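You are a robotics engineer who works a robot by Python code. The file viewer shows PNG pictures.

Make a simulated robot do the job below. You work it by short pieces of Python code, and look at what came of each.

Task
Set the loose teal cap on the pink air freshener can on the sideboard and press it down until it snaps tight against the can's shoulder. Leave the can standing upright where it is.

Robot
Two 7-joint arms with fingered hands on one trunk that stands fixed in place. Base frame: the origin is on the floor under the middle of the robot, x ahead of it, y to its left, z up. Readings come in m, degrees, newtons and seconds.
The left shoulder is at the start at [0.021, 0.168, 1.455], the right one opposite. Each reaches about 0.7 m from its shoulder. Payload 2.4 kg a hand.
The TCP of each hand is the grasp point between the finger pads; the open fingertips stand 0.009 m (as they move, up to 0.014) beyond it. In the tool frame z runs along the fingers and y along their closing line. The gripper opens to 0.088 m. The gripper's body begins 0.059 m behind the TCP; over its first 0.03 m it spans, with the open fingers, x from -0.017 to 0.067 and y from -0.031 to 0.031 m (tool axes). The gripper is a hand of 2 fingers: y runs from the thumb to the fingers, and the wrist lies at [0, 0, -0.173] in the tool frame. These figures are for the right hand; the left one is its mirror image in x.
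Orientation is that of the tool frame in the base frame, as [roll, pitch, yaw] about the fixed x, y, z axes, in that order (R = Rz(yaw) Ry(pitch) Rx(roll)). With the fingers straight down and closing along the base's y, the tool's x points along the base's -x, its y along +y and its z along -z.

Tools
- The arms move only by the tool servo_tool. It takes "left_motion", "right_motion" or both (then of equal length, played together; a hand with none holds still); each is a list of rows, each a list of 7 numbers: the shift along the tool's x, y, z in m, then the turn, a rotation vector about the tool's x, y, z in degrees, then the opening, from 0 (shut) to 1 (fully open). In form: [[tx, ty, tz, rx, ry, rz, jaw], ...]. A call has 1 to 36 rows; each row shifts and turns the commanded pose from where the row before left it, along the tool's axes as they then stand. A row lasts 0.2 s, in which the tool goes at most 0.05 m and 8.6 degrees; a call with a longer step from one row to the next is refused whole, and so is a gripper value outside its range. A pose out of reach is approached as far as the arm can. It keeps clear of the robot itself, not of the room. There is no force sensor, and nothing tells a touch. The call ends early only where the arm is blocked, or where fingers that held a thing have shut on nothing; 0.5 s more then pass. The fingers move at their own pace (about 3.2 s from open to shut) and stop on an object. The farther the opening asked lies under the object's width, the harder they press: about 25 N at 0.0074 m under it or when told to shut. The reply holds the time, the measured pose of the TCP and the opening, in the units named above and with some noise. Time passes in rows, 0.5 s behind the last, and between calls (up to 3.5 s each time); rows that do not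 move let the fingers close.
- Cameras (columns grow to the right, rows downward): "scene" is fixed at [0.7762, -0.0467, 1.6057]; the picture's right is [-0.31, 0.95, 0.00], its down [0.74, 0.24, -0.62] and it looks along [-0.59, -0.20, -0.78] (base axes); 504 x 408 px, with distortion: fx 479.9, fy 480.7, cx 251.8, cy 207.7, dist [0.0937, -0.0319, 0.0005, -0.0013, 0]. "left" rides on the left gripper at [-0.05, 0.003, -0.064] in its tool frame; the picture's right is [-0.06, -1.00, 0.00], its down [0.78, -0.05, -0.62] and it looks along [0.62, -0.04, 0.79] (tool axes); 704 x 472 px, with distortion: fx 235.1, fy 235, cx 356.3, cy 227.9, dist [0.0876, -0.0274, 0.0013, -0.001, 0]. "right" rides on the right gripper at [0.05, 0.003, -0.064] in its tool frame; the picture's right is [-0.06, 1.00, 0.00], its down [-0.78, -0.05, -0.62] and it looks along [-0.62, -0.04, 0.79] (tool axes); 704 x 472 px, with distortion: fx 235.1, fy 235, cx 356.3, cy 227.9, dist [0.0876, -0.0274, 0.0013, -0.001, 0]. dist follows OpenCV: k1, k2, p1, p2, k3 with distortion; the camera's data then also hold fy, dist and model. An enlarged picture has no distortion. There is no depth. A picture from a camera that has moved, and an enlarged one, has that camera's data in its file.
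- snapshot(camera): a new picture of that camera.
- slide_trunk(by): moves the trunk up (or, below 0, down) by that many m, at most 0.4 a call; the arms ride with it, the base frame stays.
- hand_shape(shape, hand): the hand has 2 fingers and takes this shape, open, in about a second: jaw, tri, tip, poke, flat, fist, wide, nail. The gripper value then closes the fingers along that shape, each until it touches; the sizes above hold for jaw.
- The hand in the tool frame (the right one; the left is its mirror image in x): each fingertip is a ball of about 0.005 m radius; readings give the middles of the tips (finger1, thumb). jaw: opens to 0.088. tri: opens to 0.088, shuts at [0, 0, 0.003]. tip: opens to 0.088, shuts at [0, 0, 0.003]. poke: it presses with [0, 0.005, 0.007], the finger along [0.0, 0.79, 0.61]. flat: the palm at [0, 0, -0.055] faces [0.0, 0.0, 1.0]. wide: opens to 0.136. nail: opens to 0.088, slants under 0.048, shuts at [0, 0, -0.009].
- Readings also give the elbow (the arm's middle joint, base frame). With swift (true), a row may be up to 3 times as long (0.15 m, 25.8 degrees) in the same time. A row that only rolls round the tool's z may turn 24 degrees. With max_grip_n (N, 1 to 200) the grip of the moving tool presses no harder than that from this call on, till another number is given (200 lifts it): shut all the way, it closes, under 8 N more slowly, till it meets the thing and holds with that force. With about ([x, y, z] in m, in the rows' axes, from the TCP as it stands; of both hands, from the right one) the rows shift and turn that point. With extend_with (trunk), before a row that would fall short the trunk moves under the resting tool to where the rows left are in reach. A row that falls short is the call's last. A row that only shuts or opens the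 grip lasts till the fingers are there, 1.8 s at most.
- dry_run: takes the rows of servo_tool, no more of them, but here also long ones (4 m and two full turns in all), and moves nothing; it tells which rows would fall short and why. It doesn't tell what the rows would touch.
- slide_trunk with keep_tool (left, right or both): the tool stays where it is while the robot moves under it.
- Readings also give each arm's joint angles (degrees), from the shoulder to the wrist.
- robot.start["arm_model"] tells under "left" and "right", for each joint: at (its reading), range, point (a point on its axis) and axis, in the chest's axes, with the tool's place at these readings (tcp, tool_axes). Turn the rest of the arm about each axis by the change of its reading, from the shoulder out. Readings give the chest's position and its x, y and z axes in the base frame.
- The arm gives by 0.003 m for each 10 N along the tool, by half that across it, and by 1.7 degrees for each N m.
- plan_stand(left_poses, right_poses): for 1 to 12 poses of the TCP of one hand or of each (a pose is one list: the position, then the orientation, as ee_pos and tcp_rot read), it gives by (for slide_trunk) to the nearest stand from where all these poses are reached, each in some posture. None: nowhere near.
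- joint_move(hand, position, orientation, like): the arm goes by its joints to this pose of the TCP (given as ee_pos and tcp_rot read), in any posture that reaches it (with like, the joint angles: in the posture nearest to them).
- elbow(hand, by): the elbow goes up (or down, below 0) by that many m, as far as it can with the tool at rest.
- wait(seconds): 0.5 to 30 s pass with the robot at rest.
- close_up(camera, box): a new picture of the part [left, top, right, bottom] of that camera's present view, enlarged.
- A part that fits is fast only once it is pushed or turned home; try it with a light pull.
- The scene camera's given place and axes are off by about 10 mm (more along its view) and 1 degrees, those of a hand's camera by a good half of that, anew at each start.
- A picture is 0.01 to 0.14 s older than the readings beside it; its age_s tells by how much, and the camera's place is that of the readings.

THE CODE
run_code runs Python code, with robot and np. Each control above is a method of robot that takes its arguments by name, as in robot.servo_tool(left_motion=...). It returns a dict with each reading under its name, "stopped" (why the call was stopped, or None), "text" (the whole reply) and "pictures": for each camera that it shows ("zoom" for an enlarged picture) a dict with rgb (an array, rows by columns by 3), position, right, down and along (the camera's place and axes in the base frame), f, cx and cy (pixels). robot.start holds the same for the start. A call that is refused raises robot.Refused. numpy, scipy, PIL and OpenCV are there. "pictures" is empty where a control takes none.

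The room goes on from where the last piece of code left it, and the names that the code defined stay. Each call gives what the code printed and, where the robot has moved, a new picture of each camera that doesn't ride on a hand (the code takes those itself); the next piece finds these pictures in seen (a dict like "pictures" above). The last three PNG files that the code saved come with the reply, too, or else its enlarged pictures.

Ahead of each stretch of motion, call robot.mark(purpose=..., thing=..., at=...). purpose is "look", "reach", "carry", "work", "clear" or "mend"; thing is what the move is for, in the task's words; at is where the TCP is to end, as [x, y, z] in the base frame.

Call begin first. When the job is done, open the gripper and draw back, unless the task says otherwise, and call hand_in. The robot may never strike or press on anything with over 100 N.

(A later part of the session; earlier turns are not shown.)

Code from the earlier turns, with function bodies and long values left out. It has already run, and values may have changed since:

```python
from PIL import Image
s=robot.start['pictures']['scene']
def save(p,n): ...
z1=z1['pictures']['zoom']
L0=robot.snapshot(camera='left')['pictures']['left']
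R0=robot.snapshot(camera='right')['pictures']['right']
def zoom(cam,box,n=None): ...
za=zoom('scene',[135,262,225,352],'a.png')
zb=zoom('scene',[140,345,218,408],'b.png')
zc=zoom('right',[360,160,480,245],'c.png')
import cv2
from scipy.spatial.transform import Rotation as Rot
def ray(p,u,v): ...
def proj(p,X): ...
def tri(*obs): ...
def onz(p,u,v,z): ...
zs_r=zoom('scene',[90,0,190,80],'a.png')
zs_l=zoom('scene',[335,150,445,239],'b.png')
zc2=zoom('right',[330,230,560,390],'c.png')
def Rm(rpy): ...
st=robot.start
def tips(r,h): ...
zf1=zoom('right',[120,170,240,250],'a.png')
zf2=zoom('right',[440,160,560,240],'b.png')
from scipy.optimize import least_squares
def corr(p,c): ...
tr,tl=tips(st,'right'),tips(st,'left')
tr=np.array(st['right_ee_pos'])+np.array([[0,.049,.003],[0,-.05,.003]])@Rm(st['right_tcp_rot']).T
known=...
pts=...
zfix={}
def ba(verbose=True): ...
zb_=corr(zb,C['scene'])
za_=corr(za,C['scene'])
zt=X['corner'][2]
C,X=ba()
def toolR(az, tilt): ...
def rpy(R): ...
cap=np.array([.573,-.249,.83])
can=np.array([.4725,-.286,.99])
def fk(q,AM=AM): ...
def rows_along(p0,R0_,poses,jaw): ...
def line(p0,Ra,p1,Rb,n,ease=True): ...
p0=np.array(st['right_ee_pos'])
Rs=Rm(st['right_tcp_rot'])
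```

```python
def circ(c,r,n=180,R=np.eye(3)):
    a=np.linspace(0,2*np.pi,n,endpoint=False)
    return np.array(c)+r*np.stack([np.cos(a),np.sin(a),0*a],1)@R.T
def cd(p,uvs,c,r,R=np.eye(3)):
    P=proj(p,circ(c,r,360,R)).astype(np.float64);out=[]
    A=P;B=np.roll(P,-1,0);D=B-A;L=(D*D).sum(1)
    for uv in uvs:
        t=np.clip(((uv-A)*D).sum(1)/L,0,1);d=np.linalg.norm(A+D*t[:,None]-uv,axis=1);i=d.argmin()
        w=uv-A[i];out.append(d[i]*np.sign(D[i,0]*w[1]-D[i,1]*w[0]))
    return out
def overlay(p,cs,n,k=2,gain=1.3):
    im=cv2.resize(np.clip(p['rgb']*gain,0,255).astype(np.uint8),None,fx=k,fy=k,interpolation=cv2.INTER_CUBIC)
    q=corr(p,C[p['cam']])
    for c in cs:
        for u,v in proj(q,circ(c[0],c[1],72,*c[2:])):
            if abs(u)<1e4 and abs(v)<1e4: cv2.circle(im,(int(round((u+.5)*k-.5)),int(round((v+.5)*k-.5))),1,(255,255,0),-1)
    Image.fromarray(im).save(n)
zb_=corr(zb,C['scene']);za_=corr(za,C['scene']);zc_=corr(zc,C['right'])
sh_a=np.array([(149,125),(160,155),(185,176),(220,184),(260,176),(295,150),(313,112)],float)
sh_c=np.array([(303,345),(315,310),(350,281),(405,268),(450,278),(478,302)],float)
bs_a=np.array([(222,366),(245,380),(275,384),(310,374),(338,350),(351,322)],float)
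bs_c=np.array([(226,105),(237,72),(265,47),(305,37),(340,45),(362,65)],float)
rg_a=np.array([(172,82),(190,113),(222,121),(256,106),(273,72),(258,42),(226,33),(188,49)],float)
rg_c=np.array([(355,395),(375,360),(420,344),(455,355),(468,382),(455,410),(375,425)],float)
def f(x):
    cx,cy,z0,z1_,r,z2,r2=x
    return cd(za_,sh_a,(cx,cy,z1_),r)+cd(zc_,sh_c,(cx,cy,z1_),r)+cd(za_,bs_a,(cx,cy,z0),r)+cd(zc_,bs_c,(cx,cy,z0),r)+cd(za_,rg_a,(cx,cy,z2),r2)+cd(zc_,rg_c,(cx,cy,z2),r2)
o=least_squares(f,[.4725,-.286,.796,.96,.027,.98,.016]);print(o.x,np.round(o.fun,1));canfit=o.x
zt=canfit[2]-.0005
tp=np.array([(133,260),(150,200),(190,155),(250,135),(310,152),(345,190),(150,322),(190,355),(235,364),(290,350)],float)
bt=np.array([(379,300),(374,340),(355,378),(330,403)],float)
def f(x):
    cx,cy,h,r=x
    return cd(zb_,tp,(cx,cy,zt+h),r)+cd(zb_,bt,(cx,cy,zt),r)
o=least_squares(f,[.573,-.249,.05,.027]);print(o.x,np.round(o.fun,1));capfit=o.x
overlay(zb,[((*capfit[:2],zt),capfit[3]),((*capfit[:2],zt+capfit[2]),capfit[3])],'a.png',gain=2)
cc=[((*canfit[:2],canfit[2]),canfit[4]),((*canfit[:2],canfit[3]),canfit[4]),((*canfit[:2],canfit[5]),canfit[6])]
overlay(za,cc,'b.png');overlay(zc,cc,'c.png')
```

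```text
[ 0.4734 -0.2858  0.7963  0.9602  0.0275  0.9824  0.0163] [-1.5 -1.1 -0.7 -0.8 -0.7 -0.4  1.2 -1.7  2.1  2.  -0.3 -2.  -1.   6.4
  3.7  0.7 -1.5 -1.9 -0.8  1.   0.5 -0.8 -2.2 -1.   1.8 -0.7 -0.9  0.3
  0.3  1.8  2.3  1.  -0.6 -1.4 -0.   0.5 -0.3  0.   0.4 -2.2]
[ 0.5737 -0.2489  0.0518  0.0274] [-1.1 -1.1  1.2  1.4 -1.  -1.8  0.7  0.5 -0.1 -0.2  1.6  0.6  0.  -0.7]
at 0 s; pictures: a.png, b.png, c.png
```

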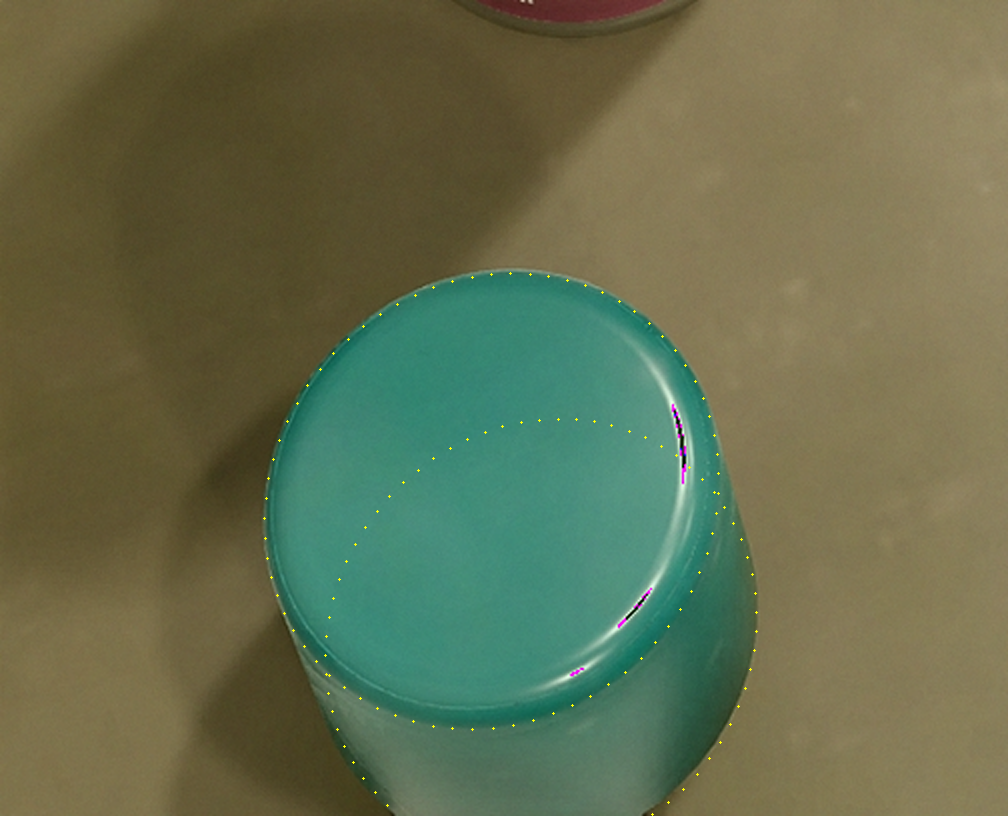

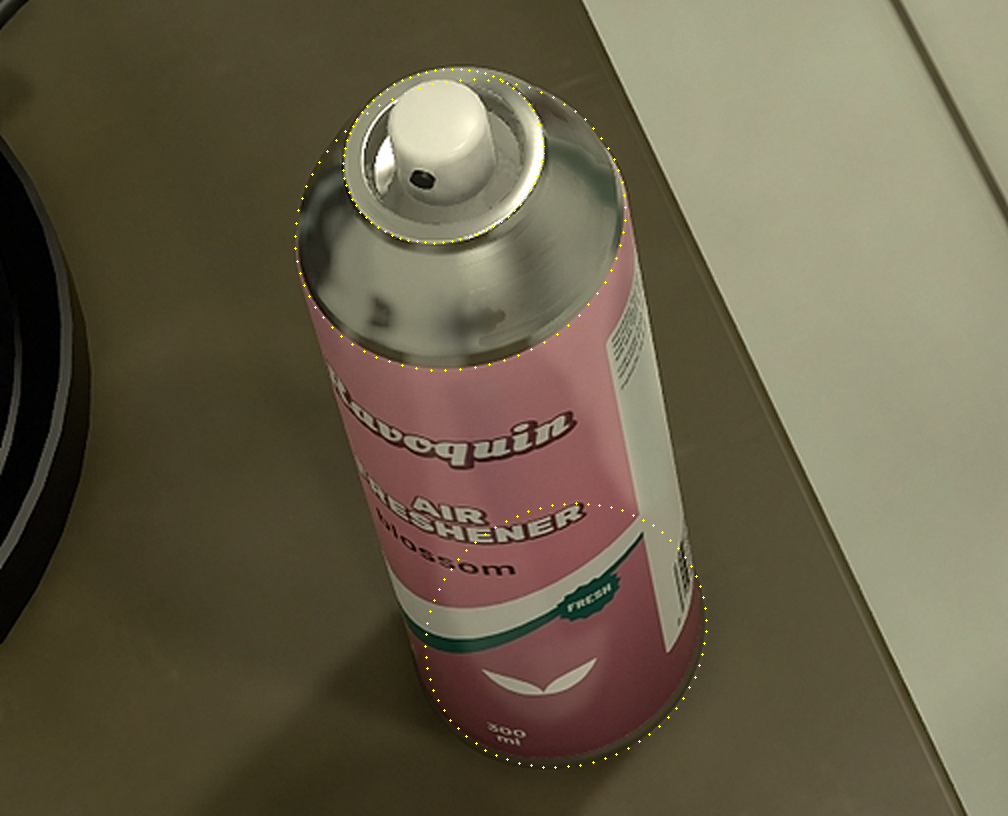

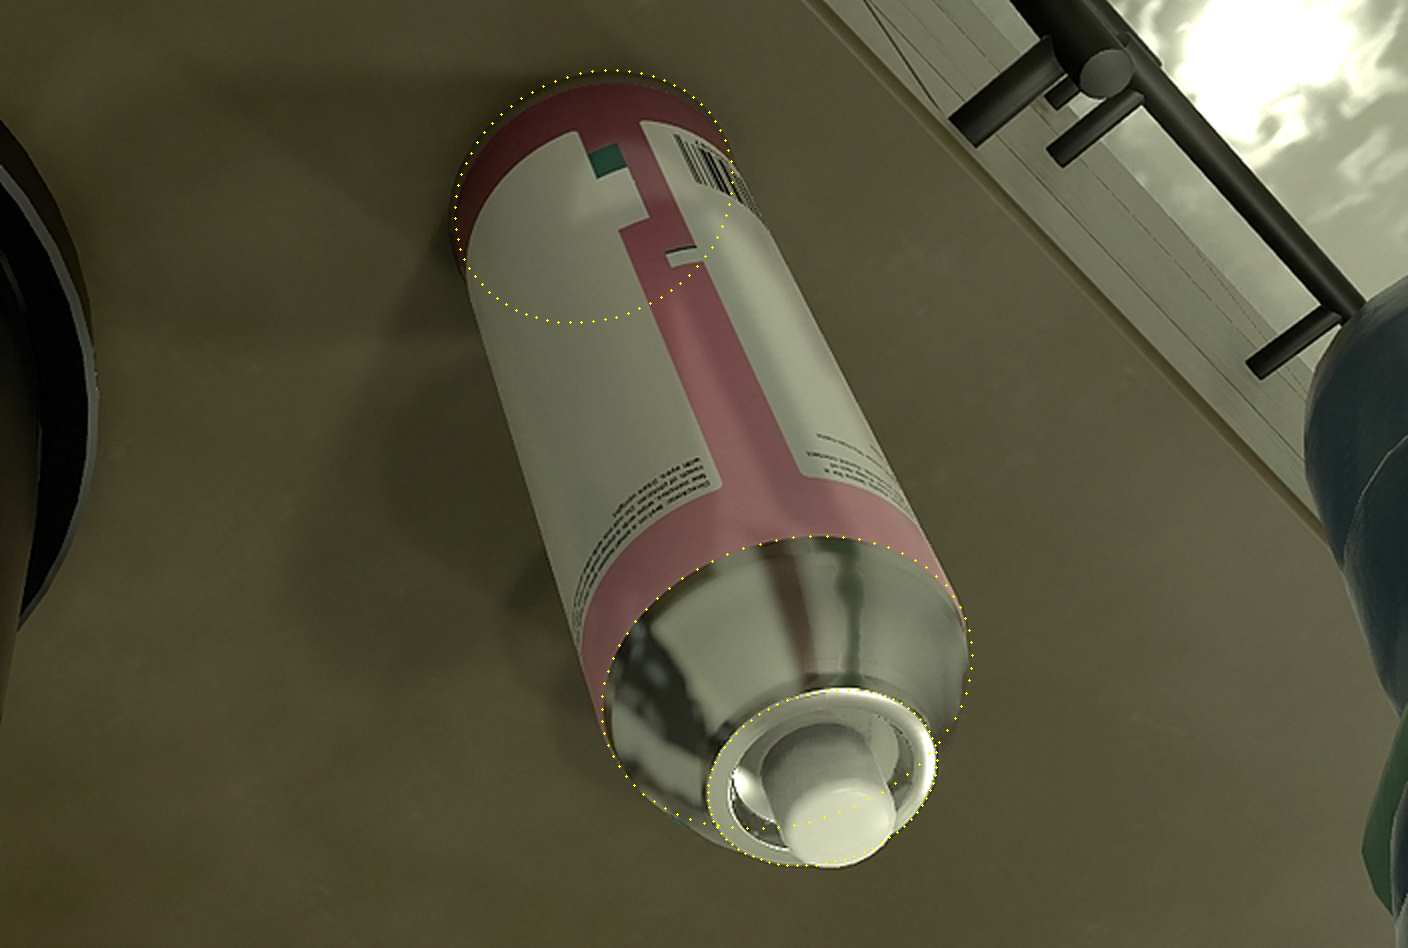

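```python
RG=toolR(-45,40);BY=.37
cap=np.array([.5737,-.2489,.831])
pre=np.array([.569,-.233,.888])
up=np.array([0,0,BY])
poses=line(p0,Rs,pre+up,RG,11)
chk=poses+line(pre+up,RG,cap+up,RG,2)+line(cap+up,RG,cap+up+[0,0,.22],RG,6)+line(cap+up+[0,0,.22],RG,can+up+[0,0,.06],RG,4)+[(can+up-[0,0,.02],RG)]
d=robot.dry_run(right_motion=rows_along(p0,Rs,chk,.9));print(d['text'])
rows=rows_along(p0,Rs,poses,.9)
print(np.max([np.linalg.norm(r[:3]) for r in rows]),np.max([np.linalg.norm(r[3:6]) for r in rows]))
if d['text'].startswith('every row'):
    robot.mark(purpose='reach',thing='teal cap',at=[float(v) for v in cap])
    r=robot.servo_tool(right_motion=rows);print(r['text'])
```

```text
every row is in reach
right fingertips at the last pose, as now bent (base frame): [[0.507, -0.251, 1.339], [0.438, -0.32, 1.34]]
0.03886623952061939 6.750154583339445
time_s: 3.0
left_ee_pos: [0.3574, -0.0141, 1.1221]
left_tcp_rot: [179.9, -0.1, -180.0]
left_width: 0.088
left_shape: jaw
left_fingertips: [[0.0, 0.0493, 0.0029], [0.0004, -0.0501, 0.0029]]
left_joint angles: [23.5, -9.7, -28.5, 88.8, 3.2, -113.7, 121.1]
left_elbow: [0.1441, 0.1099, 1.2223]
right_ee_pos: [0.5684, -0.233, 1.2574]
right_tcp_rot: [-179.7, 39.9, 135.3]
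right_width: 0.0791
right_shape: jaw
right_fingertips: [[0.0001, 0.0446, 0.004], [-0.0001, -0.0461, 0.0025]]
right_joint angles: [60.1, 19.9, -42.1, 64.4, 9.8, -90.4, -24.7]
right_elbow: [0.2558, -0.2447, 1.3449]
right joints allow a turn about the tool's z of: [230.0, -170.0]
trunk travel left (down, up): [-0.683, 0.167]
chest position: [0.006, -0.0016, 1.4552]
chest axes: [[1.0, 0.0, -0.007], [0.0, 1.0, 0.0006], [0.007, -0.0006, 1.0]]
at 3 s; pictures: scene
```

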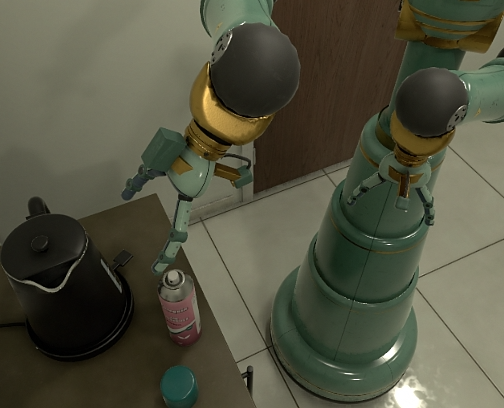

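```python
def zoom(cam,box,n=None):
    p=robot.close_up(camera=cam,box=box)['pictures']['zoom'];p['cam']=cam
    if n: save(p,n)
    return p
def snap(cam,n=None):
    p=robot.snapshot(camera=cam)['pictures'][cam];p['cam']=cam
    if n: save(p,n)
    return p
r1=r
zh=zoom('scene',[100,90,290,290])
q=corr(zh,C['scene']);im=cv2.resize(zh['rgb'],None,fx=2,fy=2,interpolation=cv2.INTER_CUBIC)
P=np.array(r['right_ee_pos']);R=Rm(r['right_tcp_rot'])
for x in(-.017,.017):
    B=np.array([[x,-.055,-.091],[x,-.055,.009],[x,.055,.009],[x,.055,-.091]])@R.T+P
    cv2.polylines(im,[(proj(q,B)*2).astype(np.int32)],True,(255,255,0) if x<0 else (255,0,0),1)
for u in proj(q,tips(r,'right')): cv2.circle(im,tuple((u*2).astype(int).tolist()),3,(255,0,255),-1)
Image.fromarray(im).save('a.png');print(proj(q,tips(r,'right')))
R1=snap('right','b.png')
t,Rf,J=fk(r['right_joint angles']);print(J+np.array(r['chest position']),t+np.array(r['chest position']))
print('can axis in tool y',(np.array([.4734,-.2858,P[2]])-P)@R[:,1])
```

```text
[[171.8152 367.0973]
 [110.9325 215.1962]]
[[ 0.0229 -0.1024  1.4558]
 [ 0.0229 -0.1665  1.4559]
 [ 0.0891 -0.1942  1.4181]
 [ 0.2591 -0.2414  1.3444]
 [ 0.3416 -0.2237  1.3485]
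 [ 0.4882 -0.152   1.3954]
 [ 0.5134 -0.1771  1.3534]] [ 0.5676 -0.231   1.2634]
can axis in tool y -0.10445333556445865
at 3 s; pictures: a.png, b.png
```

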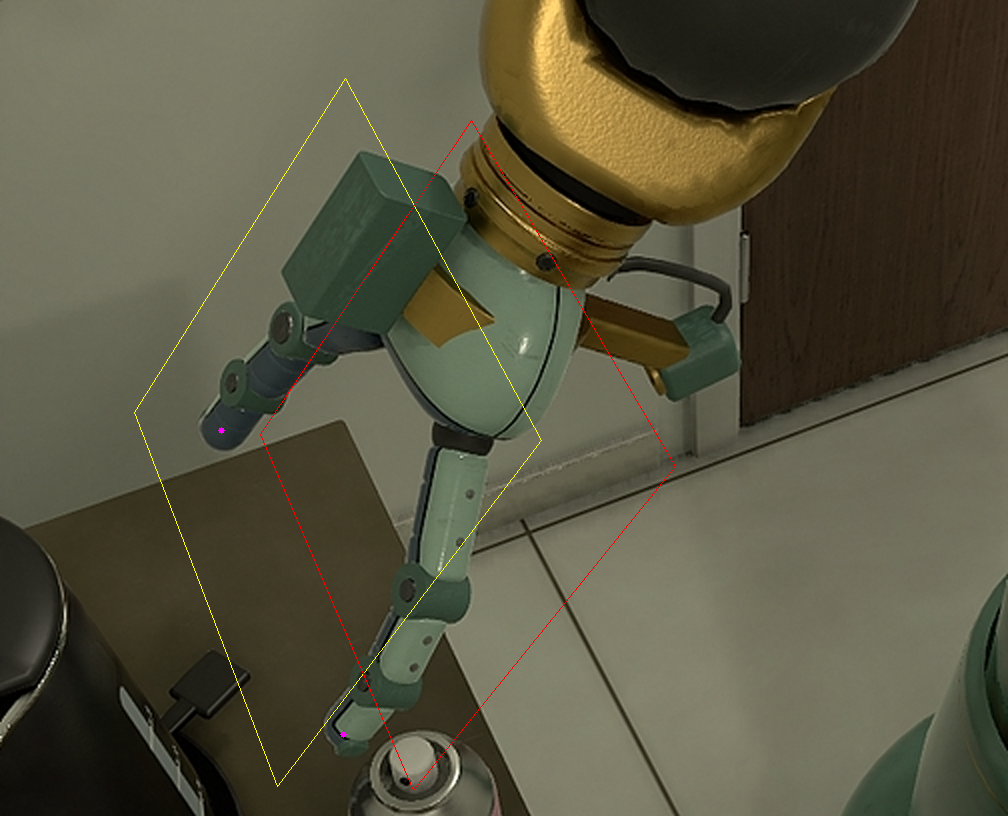

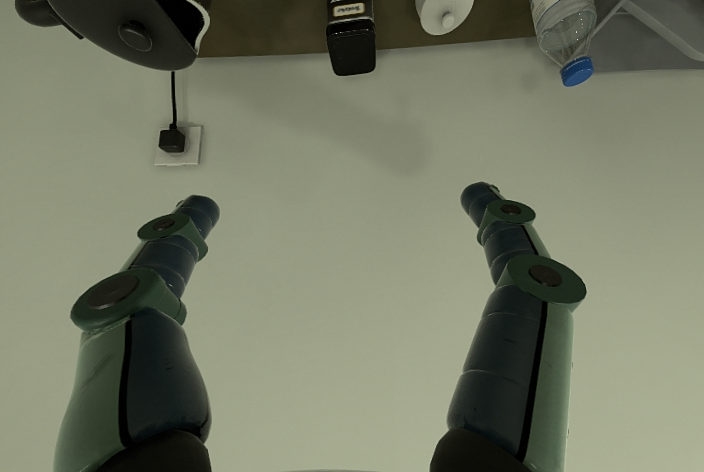

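```python
r=robot.slide_trunk(by=-BY);print(r['text']);r2=r
R2=snap('right');Image.fromarray(R2['rgb']).resize((1408,944),Image.BICUBIC).save('a.png')
zs2=zoom('scene',[110,240,318,408]);Image.fromarray(zs2['rgb']).resize((1008,816),Image.BICUBIC).save('b.png')
```

```text
time_s: 7.9
left_ee_pos: [0.3565, -0.0137, 0.7529]
left_tcp_rot: [179.9, -0.1, -179.9]
left_width: 0.088
left_shape: jaw
left_fingertips: [[0.0, 0.0493, 0.0029], [0.0004, -0.0501, 0.0029]]
left_joint angles: [29.4, -2.4, -37.5, 96.1, 13.4, -115.6, 131.8]
left_elbow: [0.1712, 0.1399, 0.8456]
right_ee_pos: [0.5688, -0.2317, 0.8907]
right_tcp_rot: [-179.8, 39.9, 135.4]
right_width: 0.0791
right_shape: jaw
right_fingertips: [[0.0001, 0.0446, 0.004], [-0.0001, -0.0461, 0.0025]]
right_joint angles: [58.7, 19.3, -32.6, 76.0, 2.8, -97.3, -29.0]
right_elbow: [0.2701, -0.2443, 0.9433]
trunk travel left (down, up): [-0.313, 0.537]
chest position: [0.0305, -0.0007, 1.084]
chest axes: [[0.9939, 0.0001, -0.11], [0.0, 1.0, 0.0008], [0.11, -0.0008, 0.9939]]
at 8 s; pictures: scene, a.png, b.png
```

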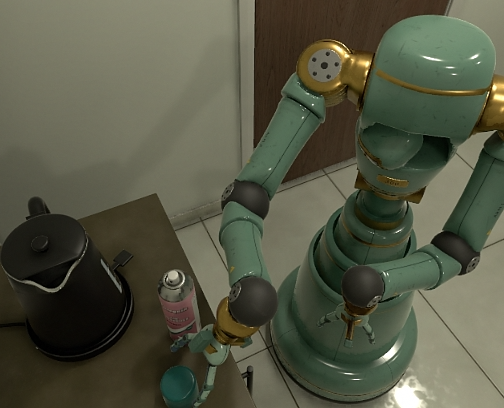

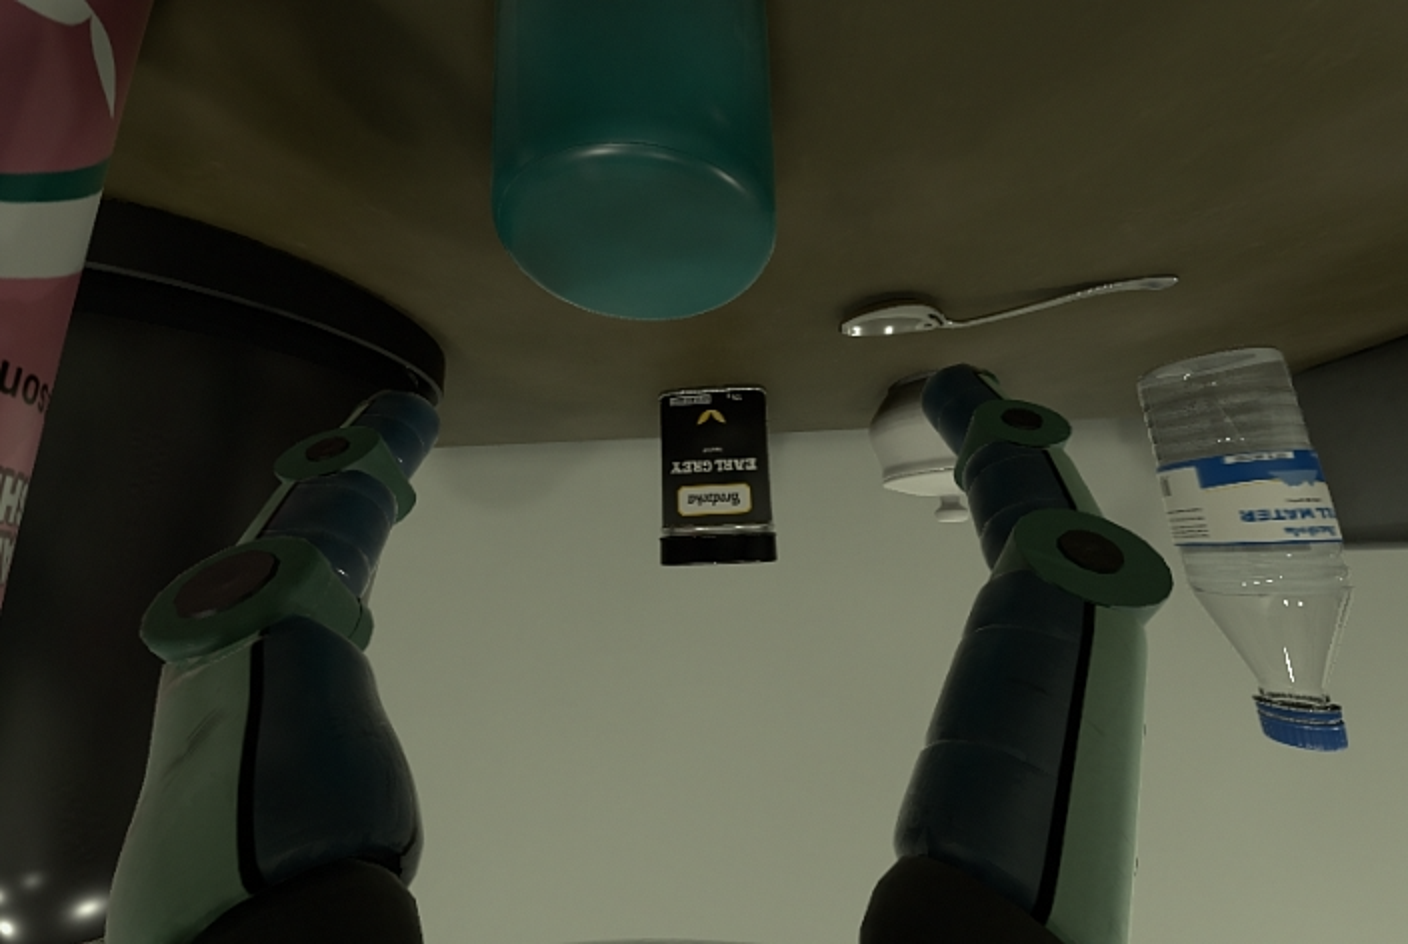

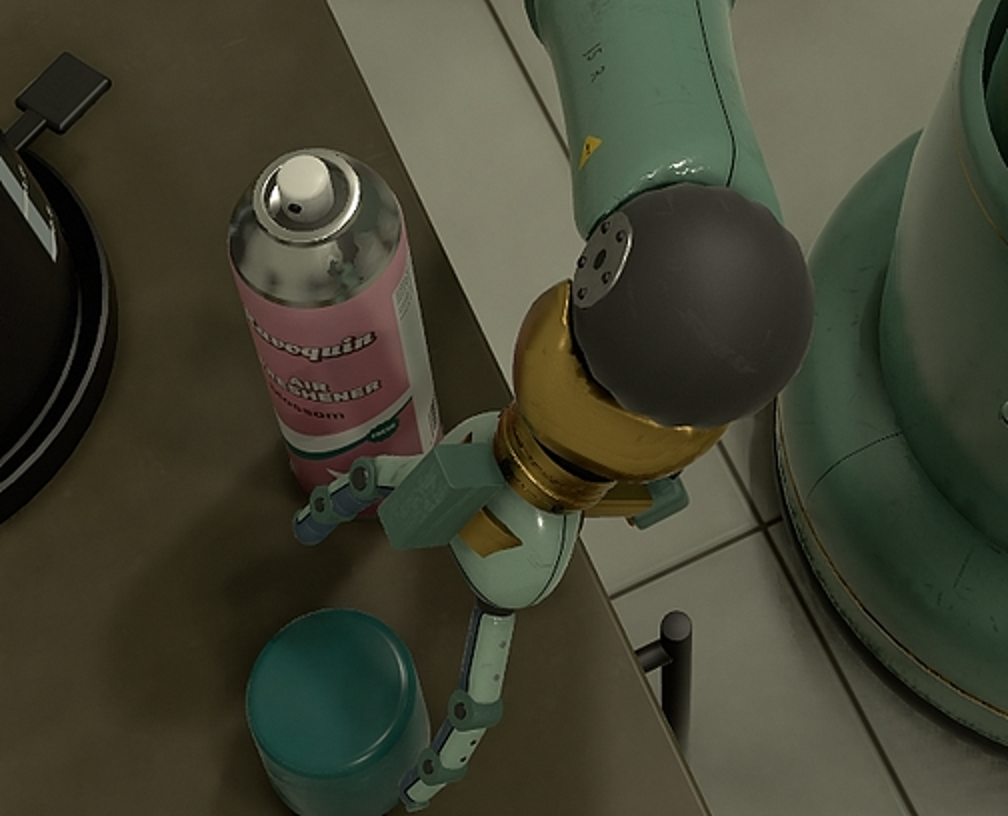

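```python
tp2=(np.array([(492,205),(500,245),(540,288),(595,313),(655,321),(715,309),(760,276),(776,232)],float)+.5)/2-.5
R2_=corr(R2,C['right'])
def f(x):
    cx,cy,h,r=x
    return cd(zb_,tp,(cx,cy,zt+h),r)+list(np.array(cd(R2_,tp2,(cx,cy,zt+h),r))*2)
o=least_squares(f,capfit);print(o.x,np.round(o.fun,1),capfit)
overlay(R2,[((*capfit[:2],zt),capfit[3]),((*capfit[:2],zt+capfit[2]),capfit[3])]+[((*canfit[:2],z),canfit[4]) for z in(.82,.85,.88)],'a.png',gain=1.6)
print(proj(corr(zs2,C['scene']),tips(r,'right'))*2)
capfit2=o.x
```

```text
[ 0.5737 -0.2488  0.0527  0.0276] [-2.3 -2.9 -0.8 -0.7 -2.9 -3.2  0.3  0.6  0.2  0.1  3.8  1.7  1.3  1.5
  1.6  0.2 -1.4  2. ] [ 0.5737 -0.2489  0.0518  0.0274]
[[418.089  789.5314]
 [314.9089 524.6062]]
at 8 s; pictures: a.png
```

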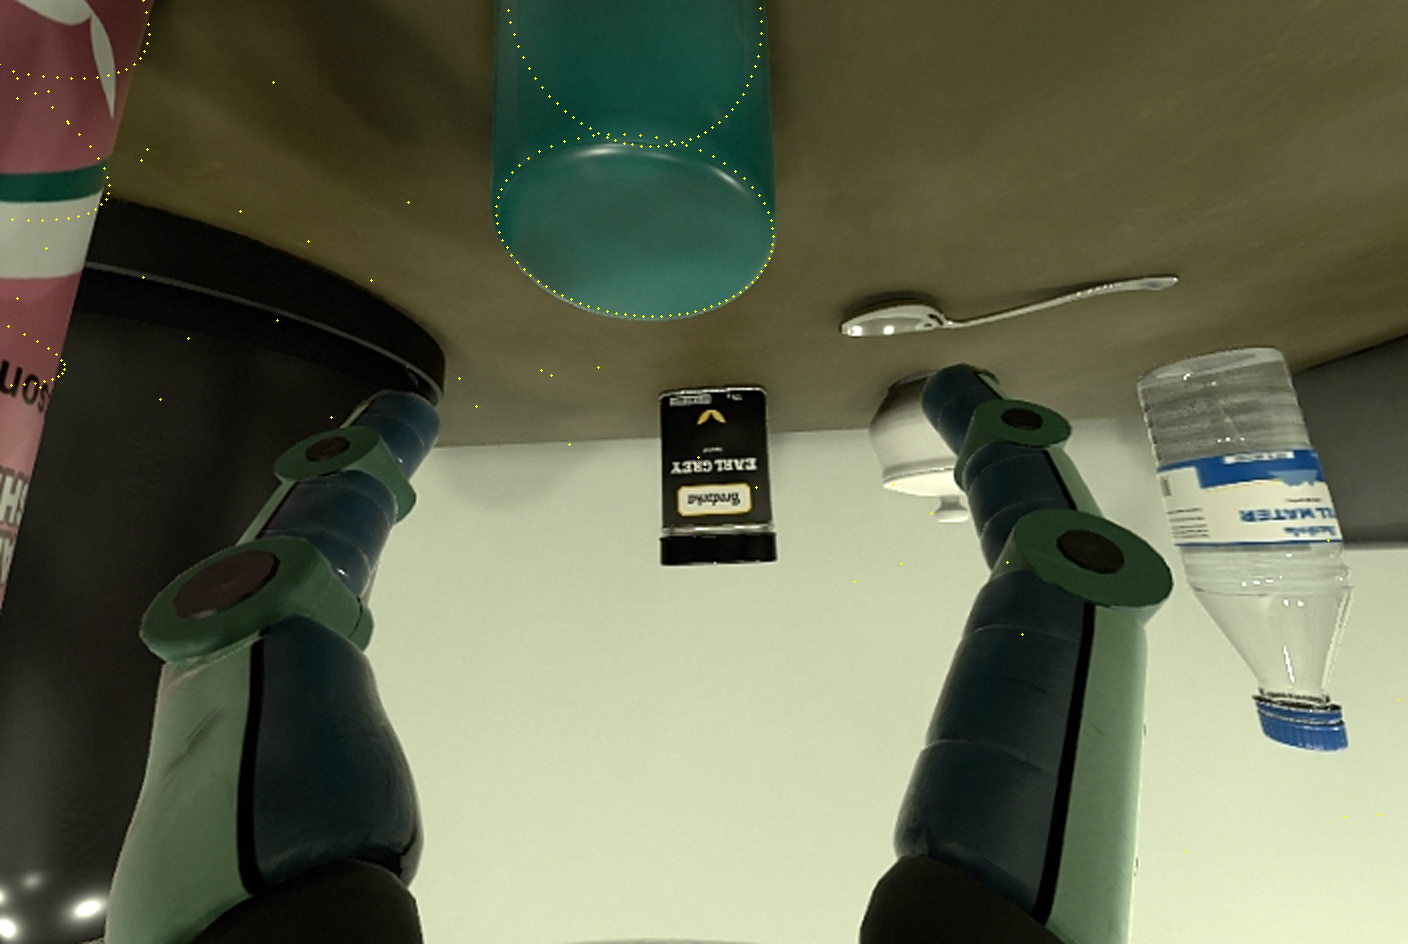

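```python
def pose(r): return np.array(r['right_ee_pos']),Rm(r['right_tcp_rot'])
def show(r): print({k:r[k] for k in r if k.startswith('right') or k in('stopped','time_s','chest position')})
P,R=pose(r)
cap=np.array([.5735,-.2486,.828])
poses=[]
L=line(P,R,cap,RG,5)
for i,(p,Rr) in enumerate(L):
    t=min(1,(i+1)/3);p=p.copy();p[:2]=P[:2]+(cap[:2]-P[:2])*np.sin(t*np.pi/2);poses.append((p,Rr))
robot.mark(purpose='reach',thing='teal cap',at=cap.tolist())
r=robot.servo_tool(right_motion=rows_along(P,R,poses,[.9,.9,.9,.85,.8]));show(r);r3=r
R3=snap('right')
overlay(R3,[((*capfit2[:2],zt),capfit2[3]),((*capfit2[:2],zt+capfit2[2]),capfit2[3])],'a.png',gain=1.6)
```

```text
{'stopped': None, 'time_s': 10.0, 'right_ee_pos': [0.5712, -0.2493, 0.8283], 'right_tcp_rot': [179.9, 39.9, 134.5], 'right_width': 0.0703, 'right_shape': 'jaw', 'right_fingertips': [[-0.0004, 0.041, 0.0024], [-0.0003, -0.0408, 0.0026]], 'right_joint angles': [53.5, 19.9, -32.9, 69.6, 1.3, -86.3, -26.2], 'right_elbow': [0.2553, -0.2454, 0.9235], "right joints allow a turn about the tool's z of": [240.0, -170.0], 'chest position': [0.0304, -0.0008, 1.084]}
at 10 s; pictures: scene, a.png
```

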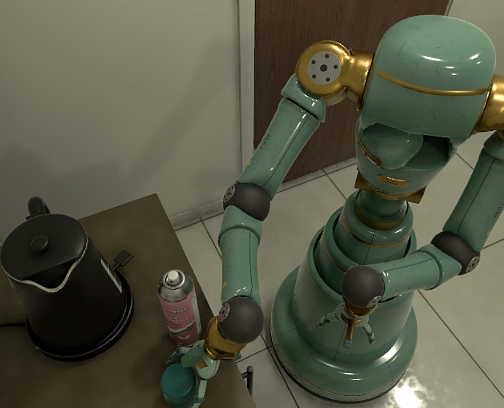

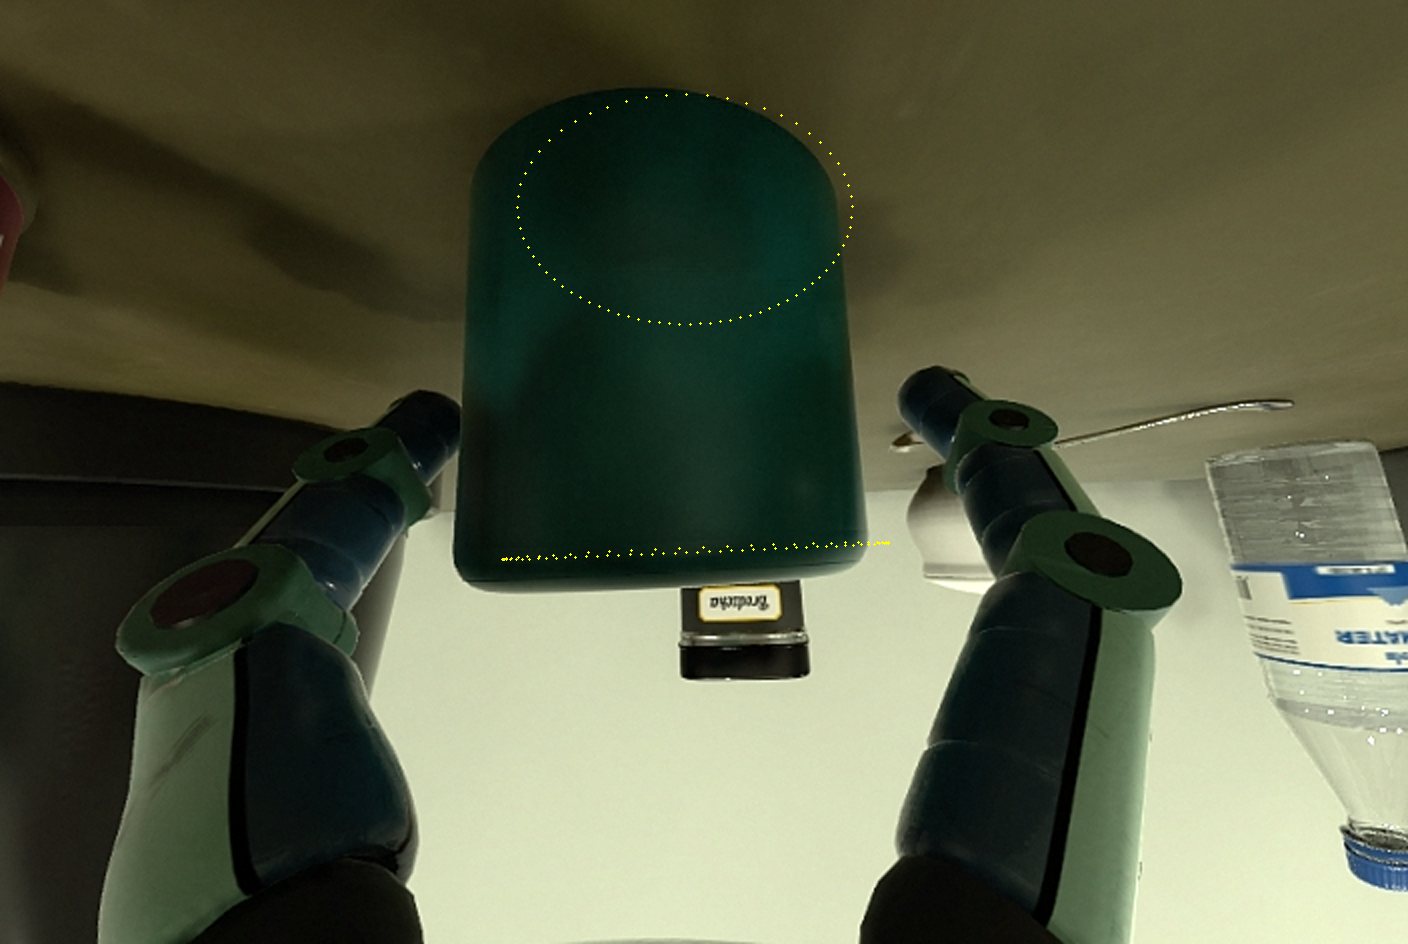

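```python
sn=robot.snapshot(camera='right');print(sn['text']);R3b=sn['pictures']['right'];R3b['cam']='right'
for p in(R3,R3b): print({k:p[k] for k in('position','right','down','along','age_s')})
cs=[((*capfit2[:2],zt),capfit2[3]),((*capfit2[:2],zt+capfit2[2]),capfit2[3])]
overlay(R3b,cs+[((*canfit[:2],canfit[2]),canfit[4])],'a.png',gain=1.6)
zb3=zoom('scene',[140,330,236,408]);overlay(zb3,cs+[(t,.005) for t in tips(r,'right')],'b.png',gain=1.6)
```

```text
taken
{'position': array([ 0.5174, -0.19  ,  0.8463]), 'right': array([0.7431, 0.6678, 0.0428]), 'down': array([ 0.1063, -0.1809,  0.9777]), 'along': array([ 0.6608, -0.722 , -0.2054]), 'age_s': 0.023}
{'position': array([ 0.5174, -0.19  ,  0.8463]), 'right': array([0.7431, 0.6678, 0.0428]), 'down': array([ 0.1063, -0.1809,  0.9777]), 'along': array([ 0.6608, -0.722 , -0.2054]), 'age_s': 0.023}
at 10 s; pictures: a.png, b.png
```

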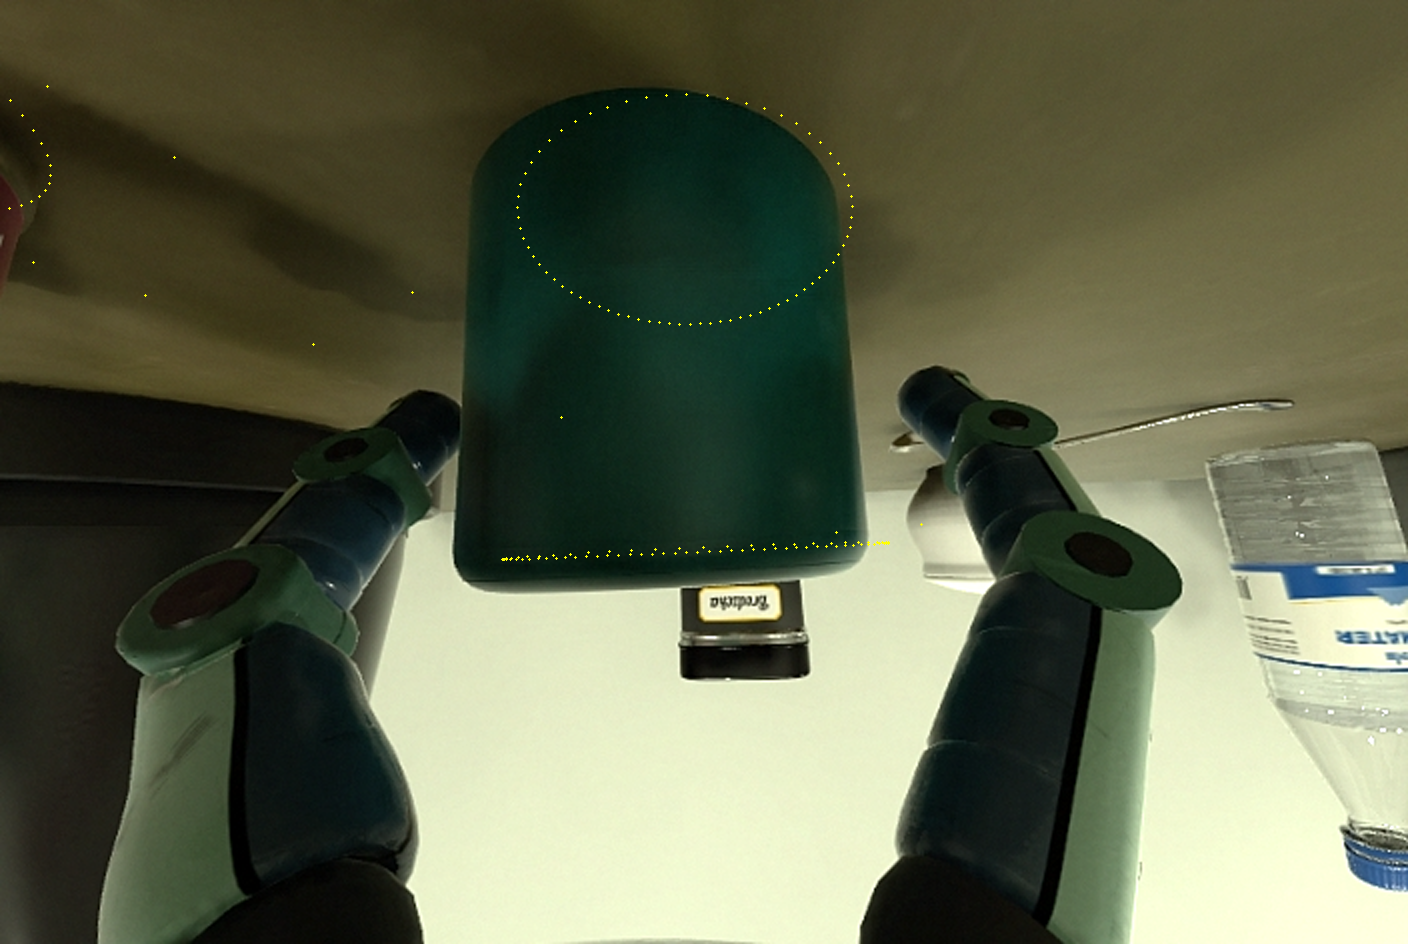

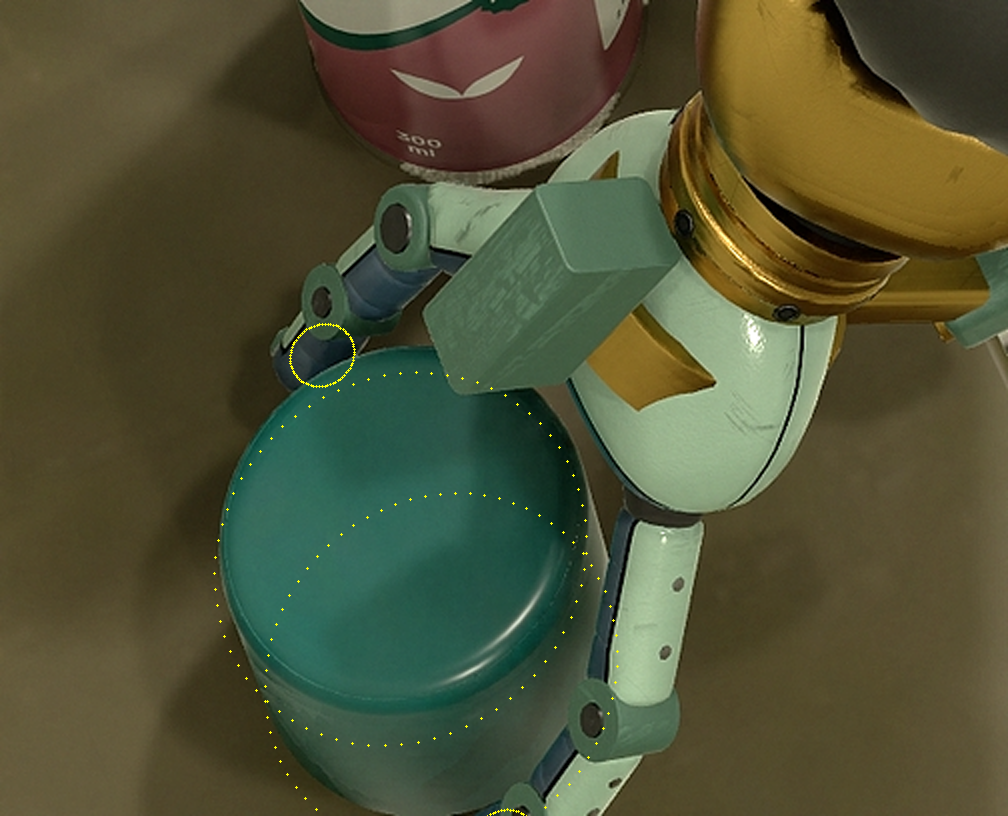

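```python
z1b=zoom('scene',[120,255,250,408])
a=z1['rgb'].astype(float);b=z1b['rgb'].astype(float)
Image.fromarray(np.clip(np.hstack([a*1.6,b*1.6,128+(b-a)*3]),0,255).astype(np.uint8)).save('a.png')
za3=zoom('scene',[135,262,225,352]);overlay(za3,cc,'b.png')
zs3=zoom('scene',[110,240,318,408]);overlay(zs3,cs+[(t,.005) for t in tips(r,'right')],'c.png',gain=1.4)
print({k:zb3[k] for k in zb3 if k!='rgb'})
```

```text
{'position': array([ 0.7762, -0.0467,  1.6057]), 'right': array([-0.3135,  0.9496,  0.    ]), 'down': array([ 0.7416,  0.2448, -0.6246]), 'along': array([-0.5931, -0.1958, -0.7809]), 'f': 2544.6, 'cx': 585.6, 'cy': -637.9, 'age_s': 0.028, 'cam': 'scene'}
at 10 s; pictures: a.png, b.png, c.png
```

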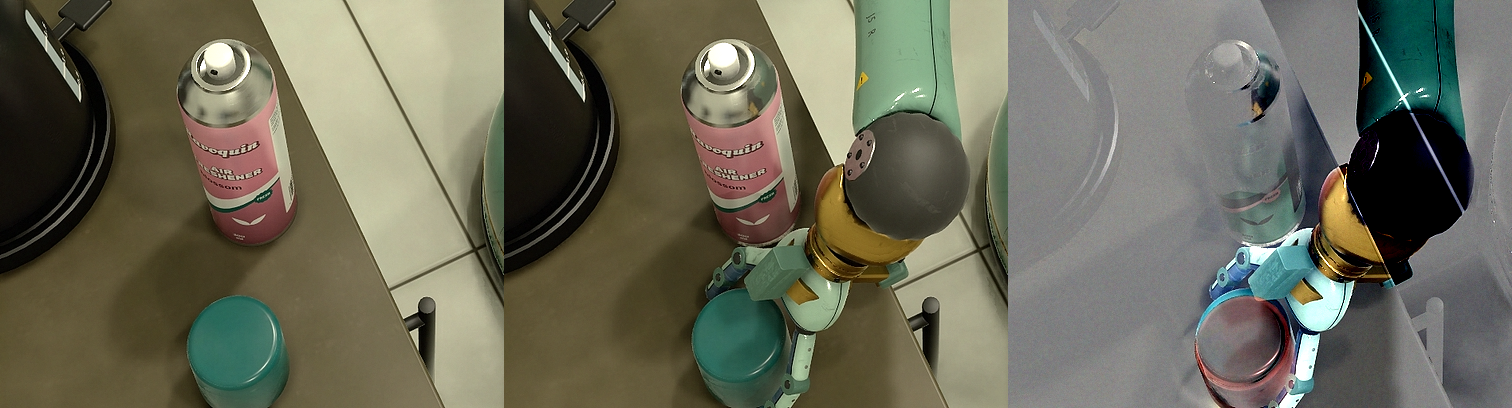

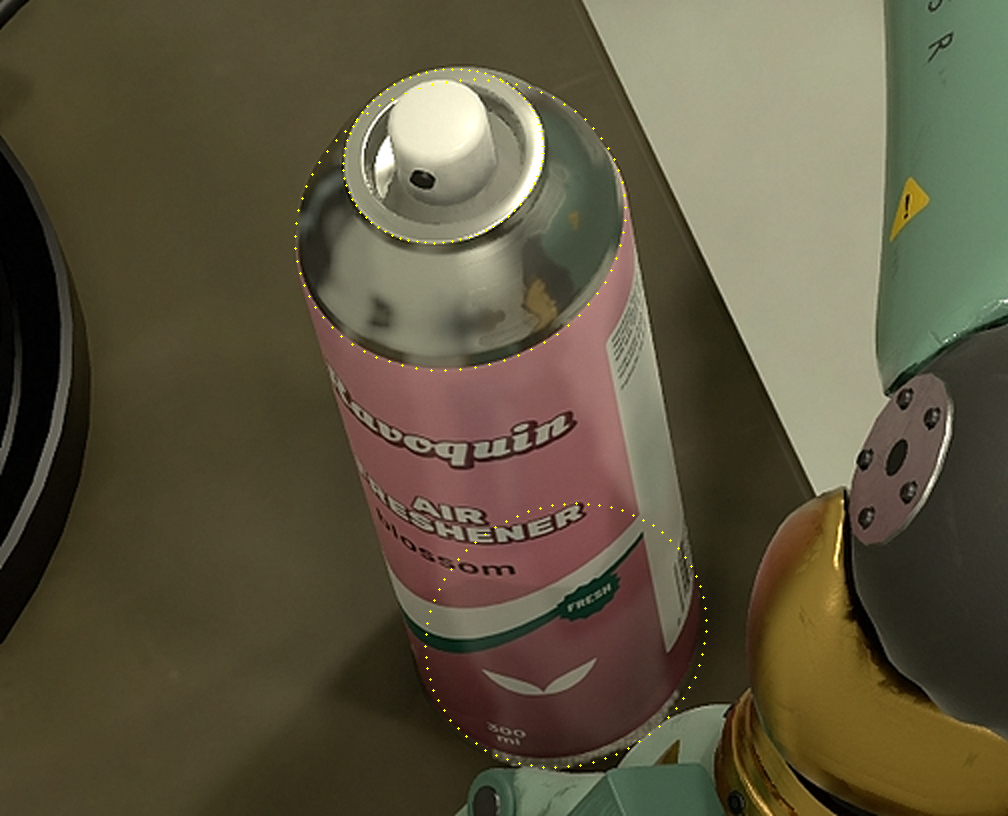

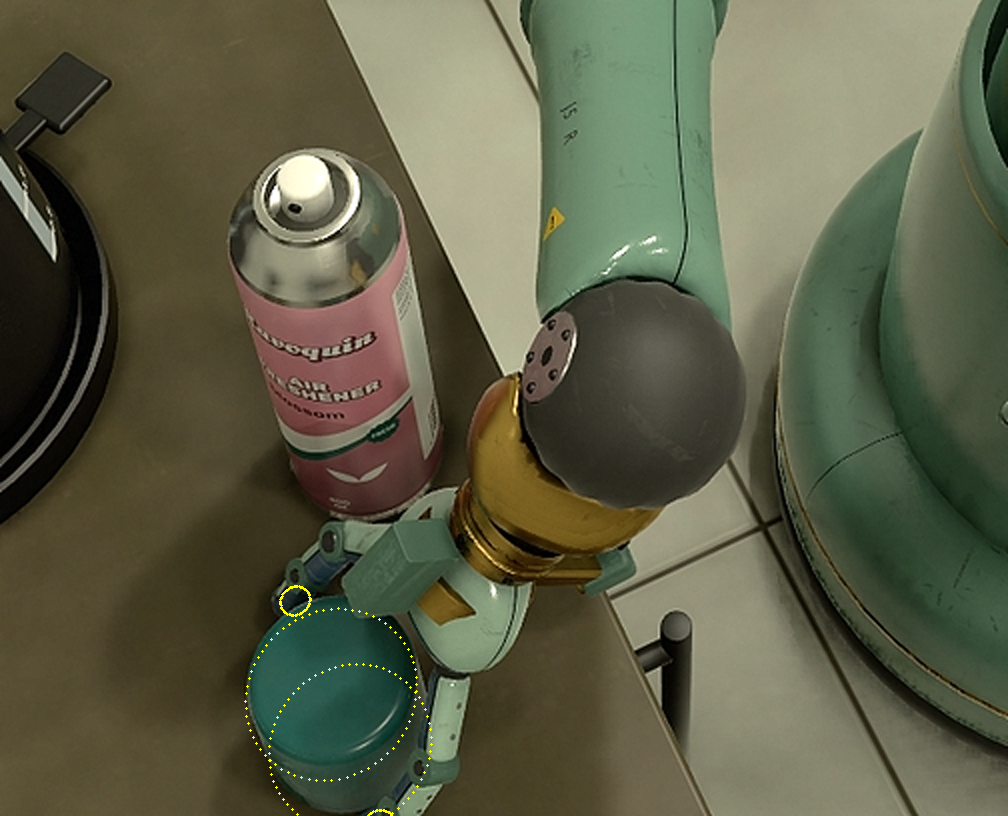

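```python
zr3=zoom('right',[120,10,580,318]);Image.fromarray(np.clip(cv2.resize(zr3['rgb'],None,fx=2,fy=2,interpolation=cv2.INTER_CUBIC).astype(float)*2.2,0,255).astype(np.uint8)).save('a.png')
def teal(p):
    a=cv2.GaussianBlur(p['rgb'].astype(np.float32),(0,0),1.0)
    return (a[...,1]-a[...,0])/(a[...,1]+a[...,0]+6),(a[...,1]-a[...,2])/(a[...,1]+a[...,2]+6)
t1,t2=teal(zr3)
Image.fromarray(np.clip(np.hstack([t1,t2])*200+100,0,255).astype(np.uint8)).save('b.png')
print({k:zr3[k] for k in zr3 if k!='rgb'})
print(proj(corr(zr3,C['right']),tips(r,'right'))*2)
```

```text
{'position': array([ 0.5174, -0.19  ,  0.8463]), 'right': array([0.7431, 0.6678, 0.0428]), 'down': array([ 0.1063, -0.1809,  0.9777]), 'along': array([ 0.6608, -0.722 , -0.2054]), 'f': 375.0, 'cx': 360.0, 'cy': 331.6, 'age_s': 0.023, 'cam': 'right'}
[[1066.2669  582.008 ]
 [ 288.3141  617.7665]]
at 10 s; pictures: a.png, b.png
```

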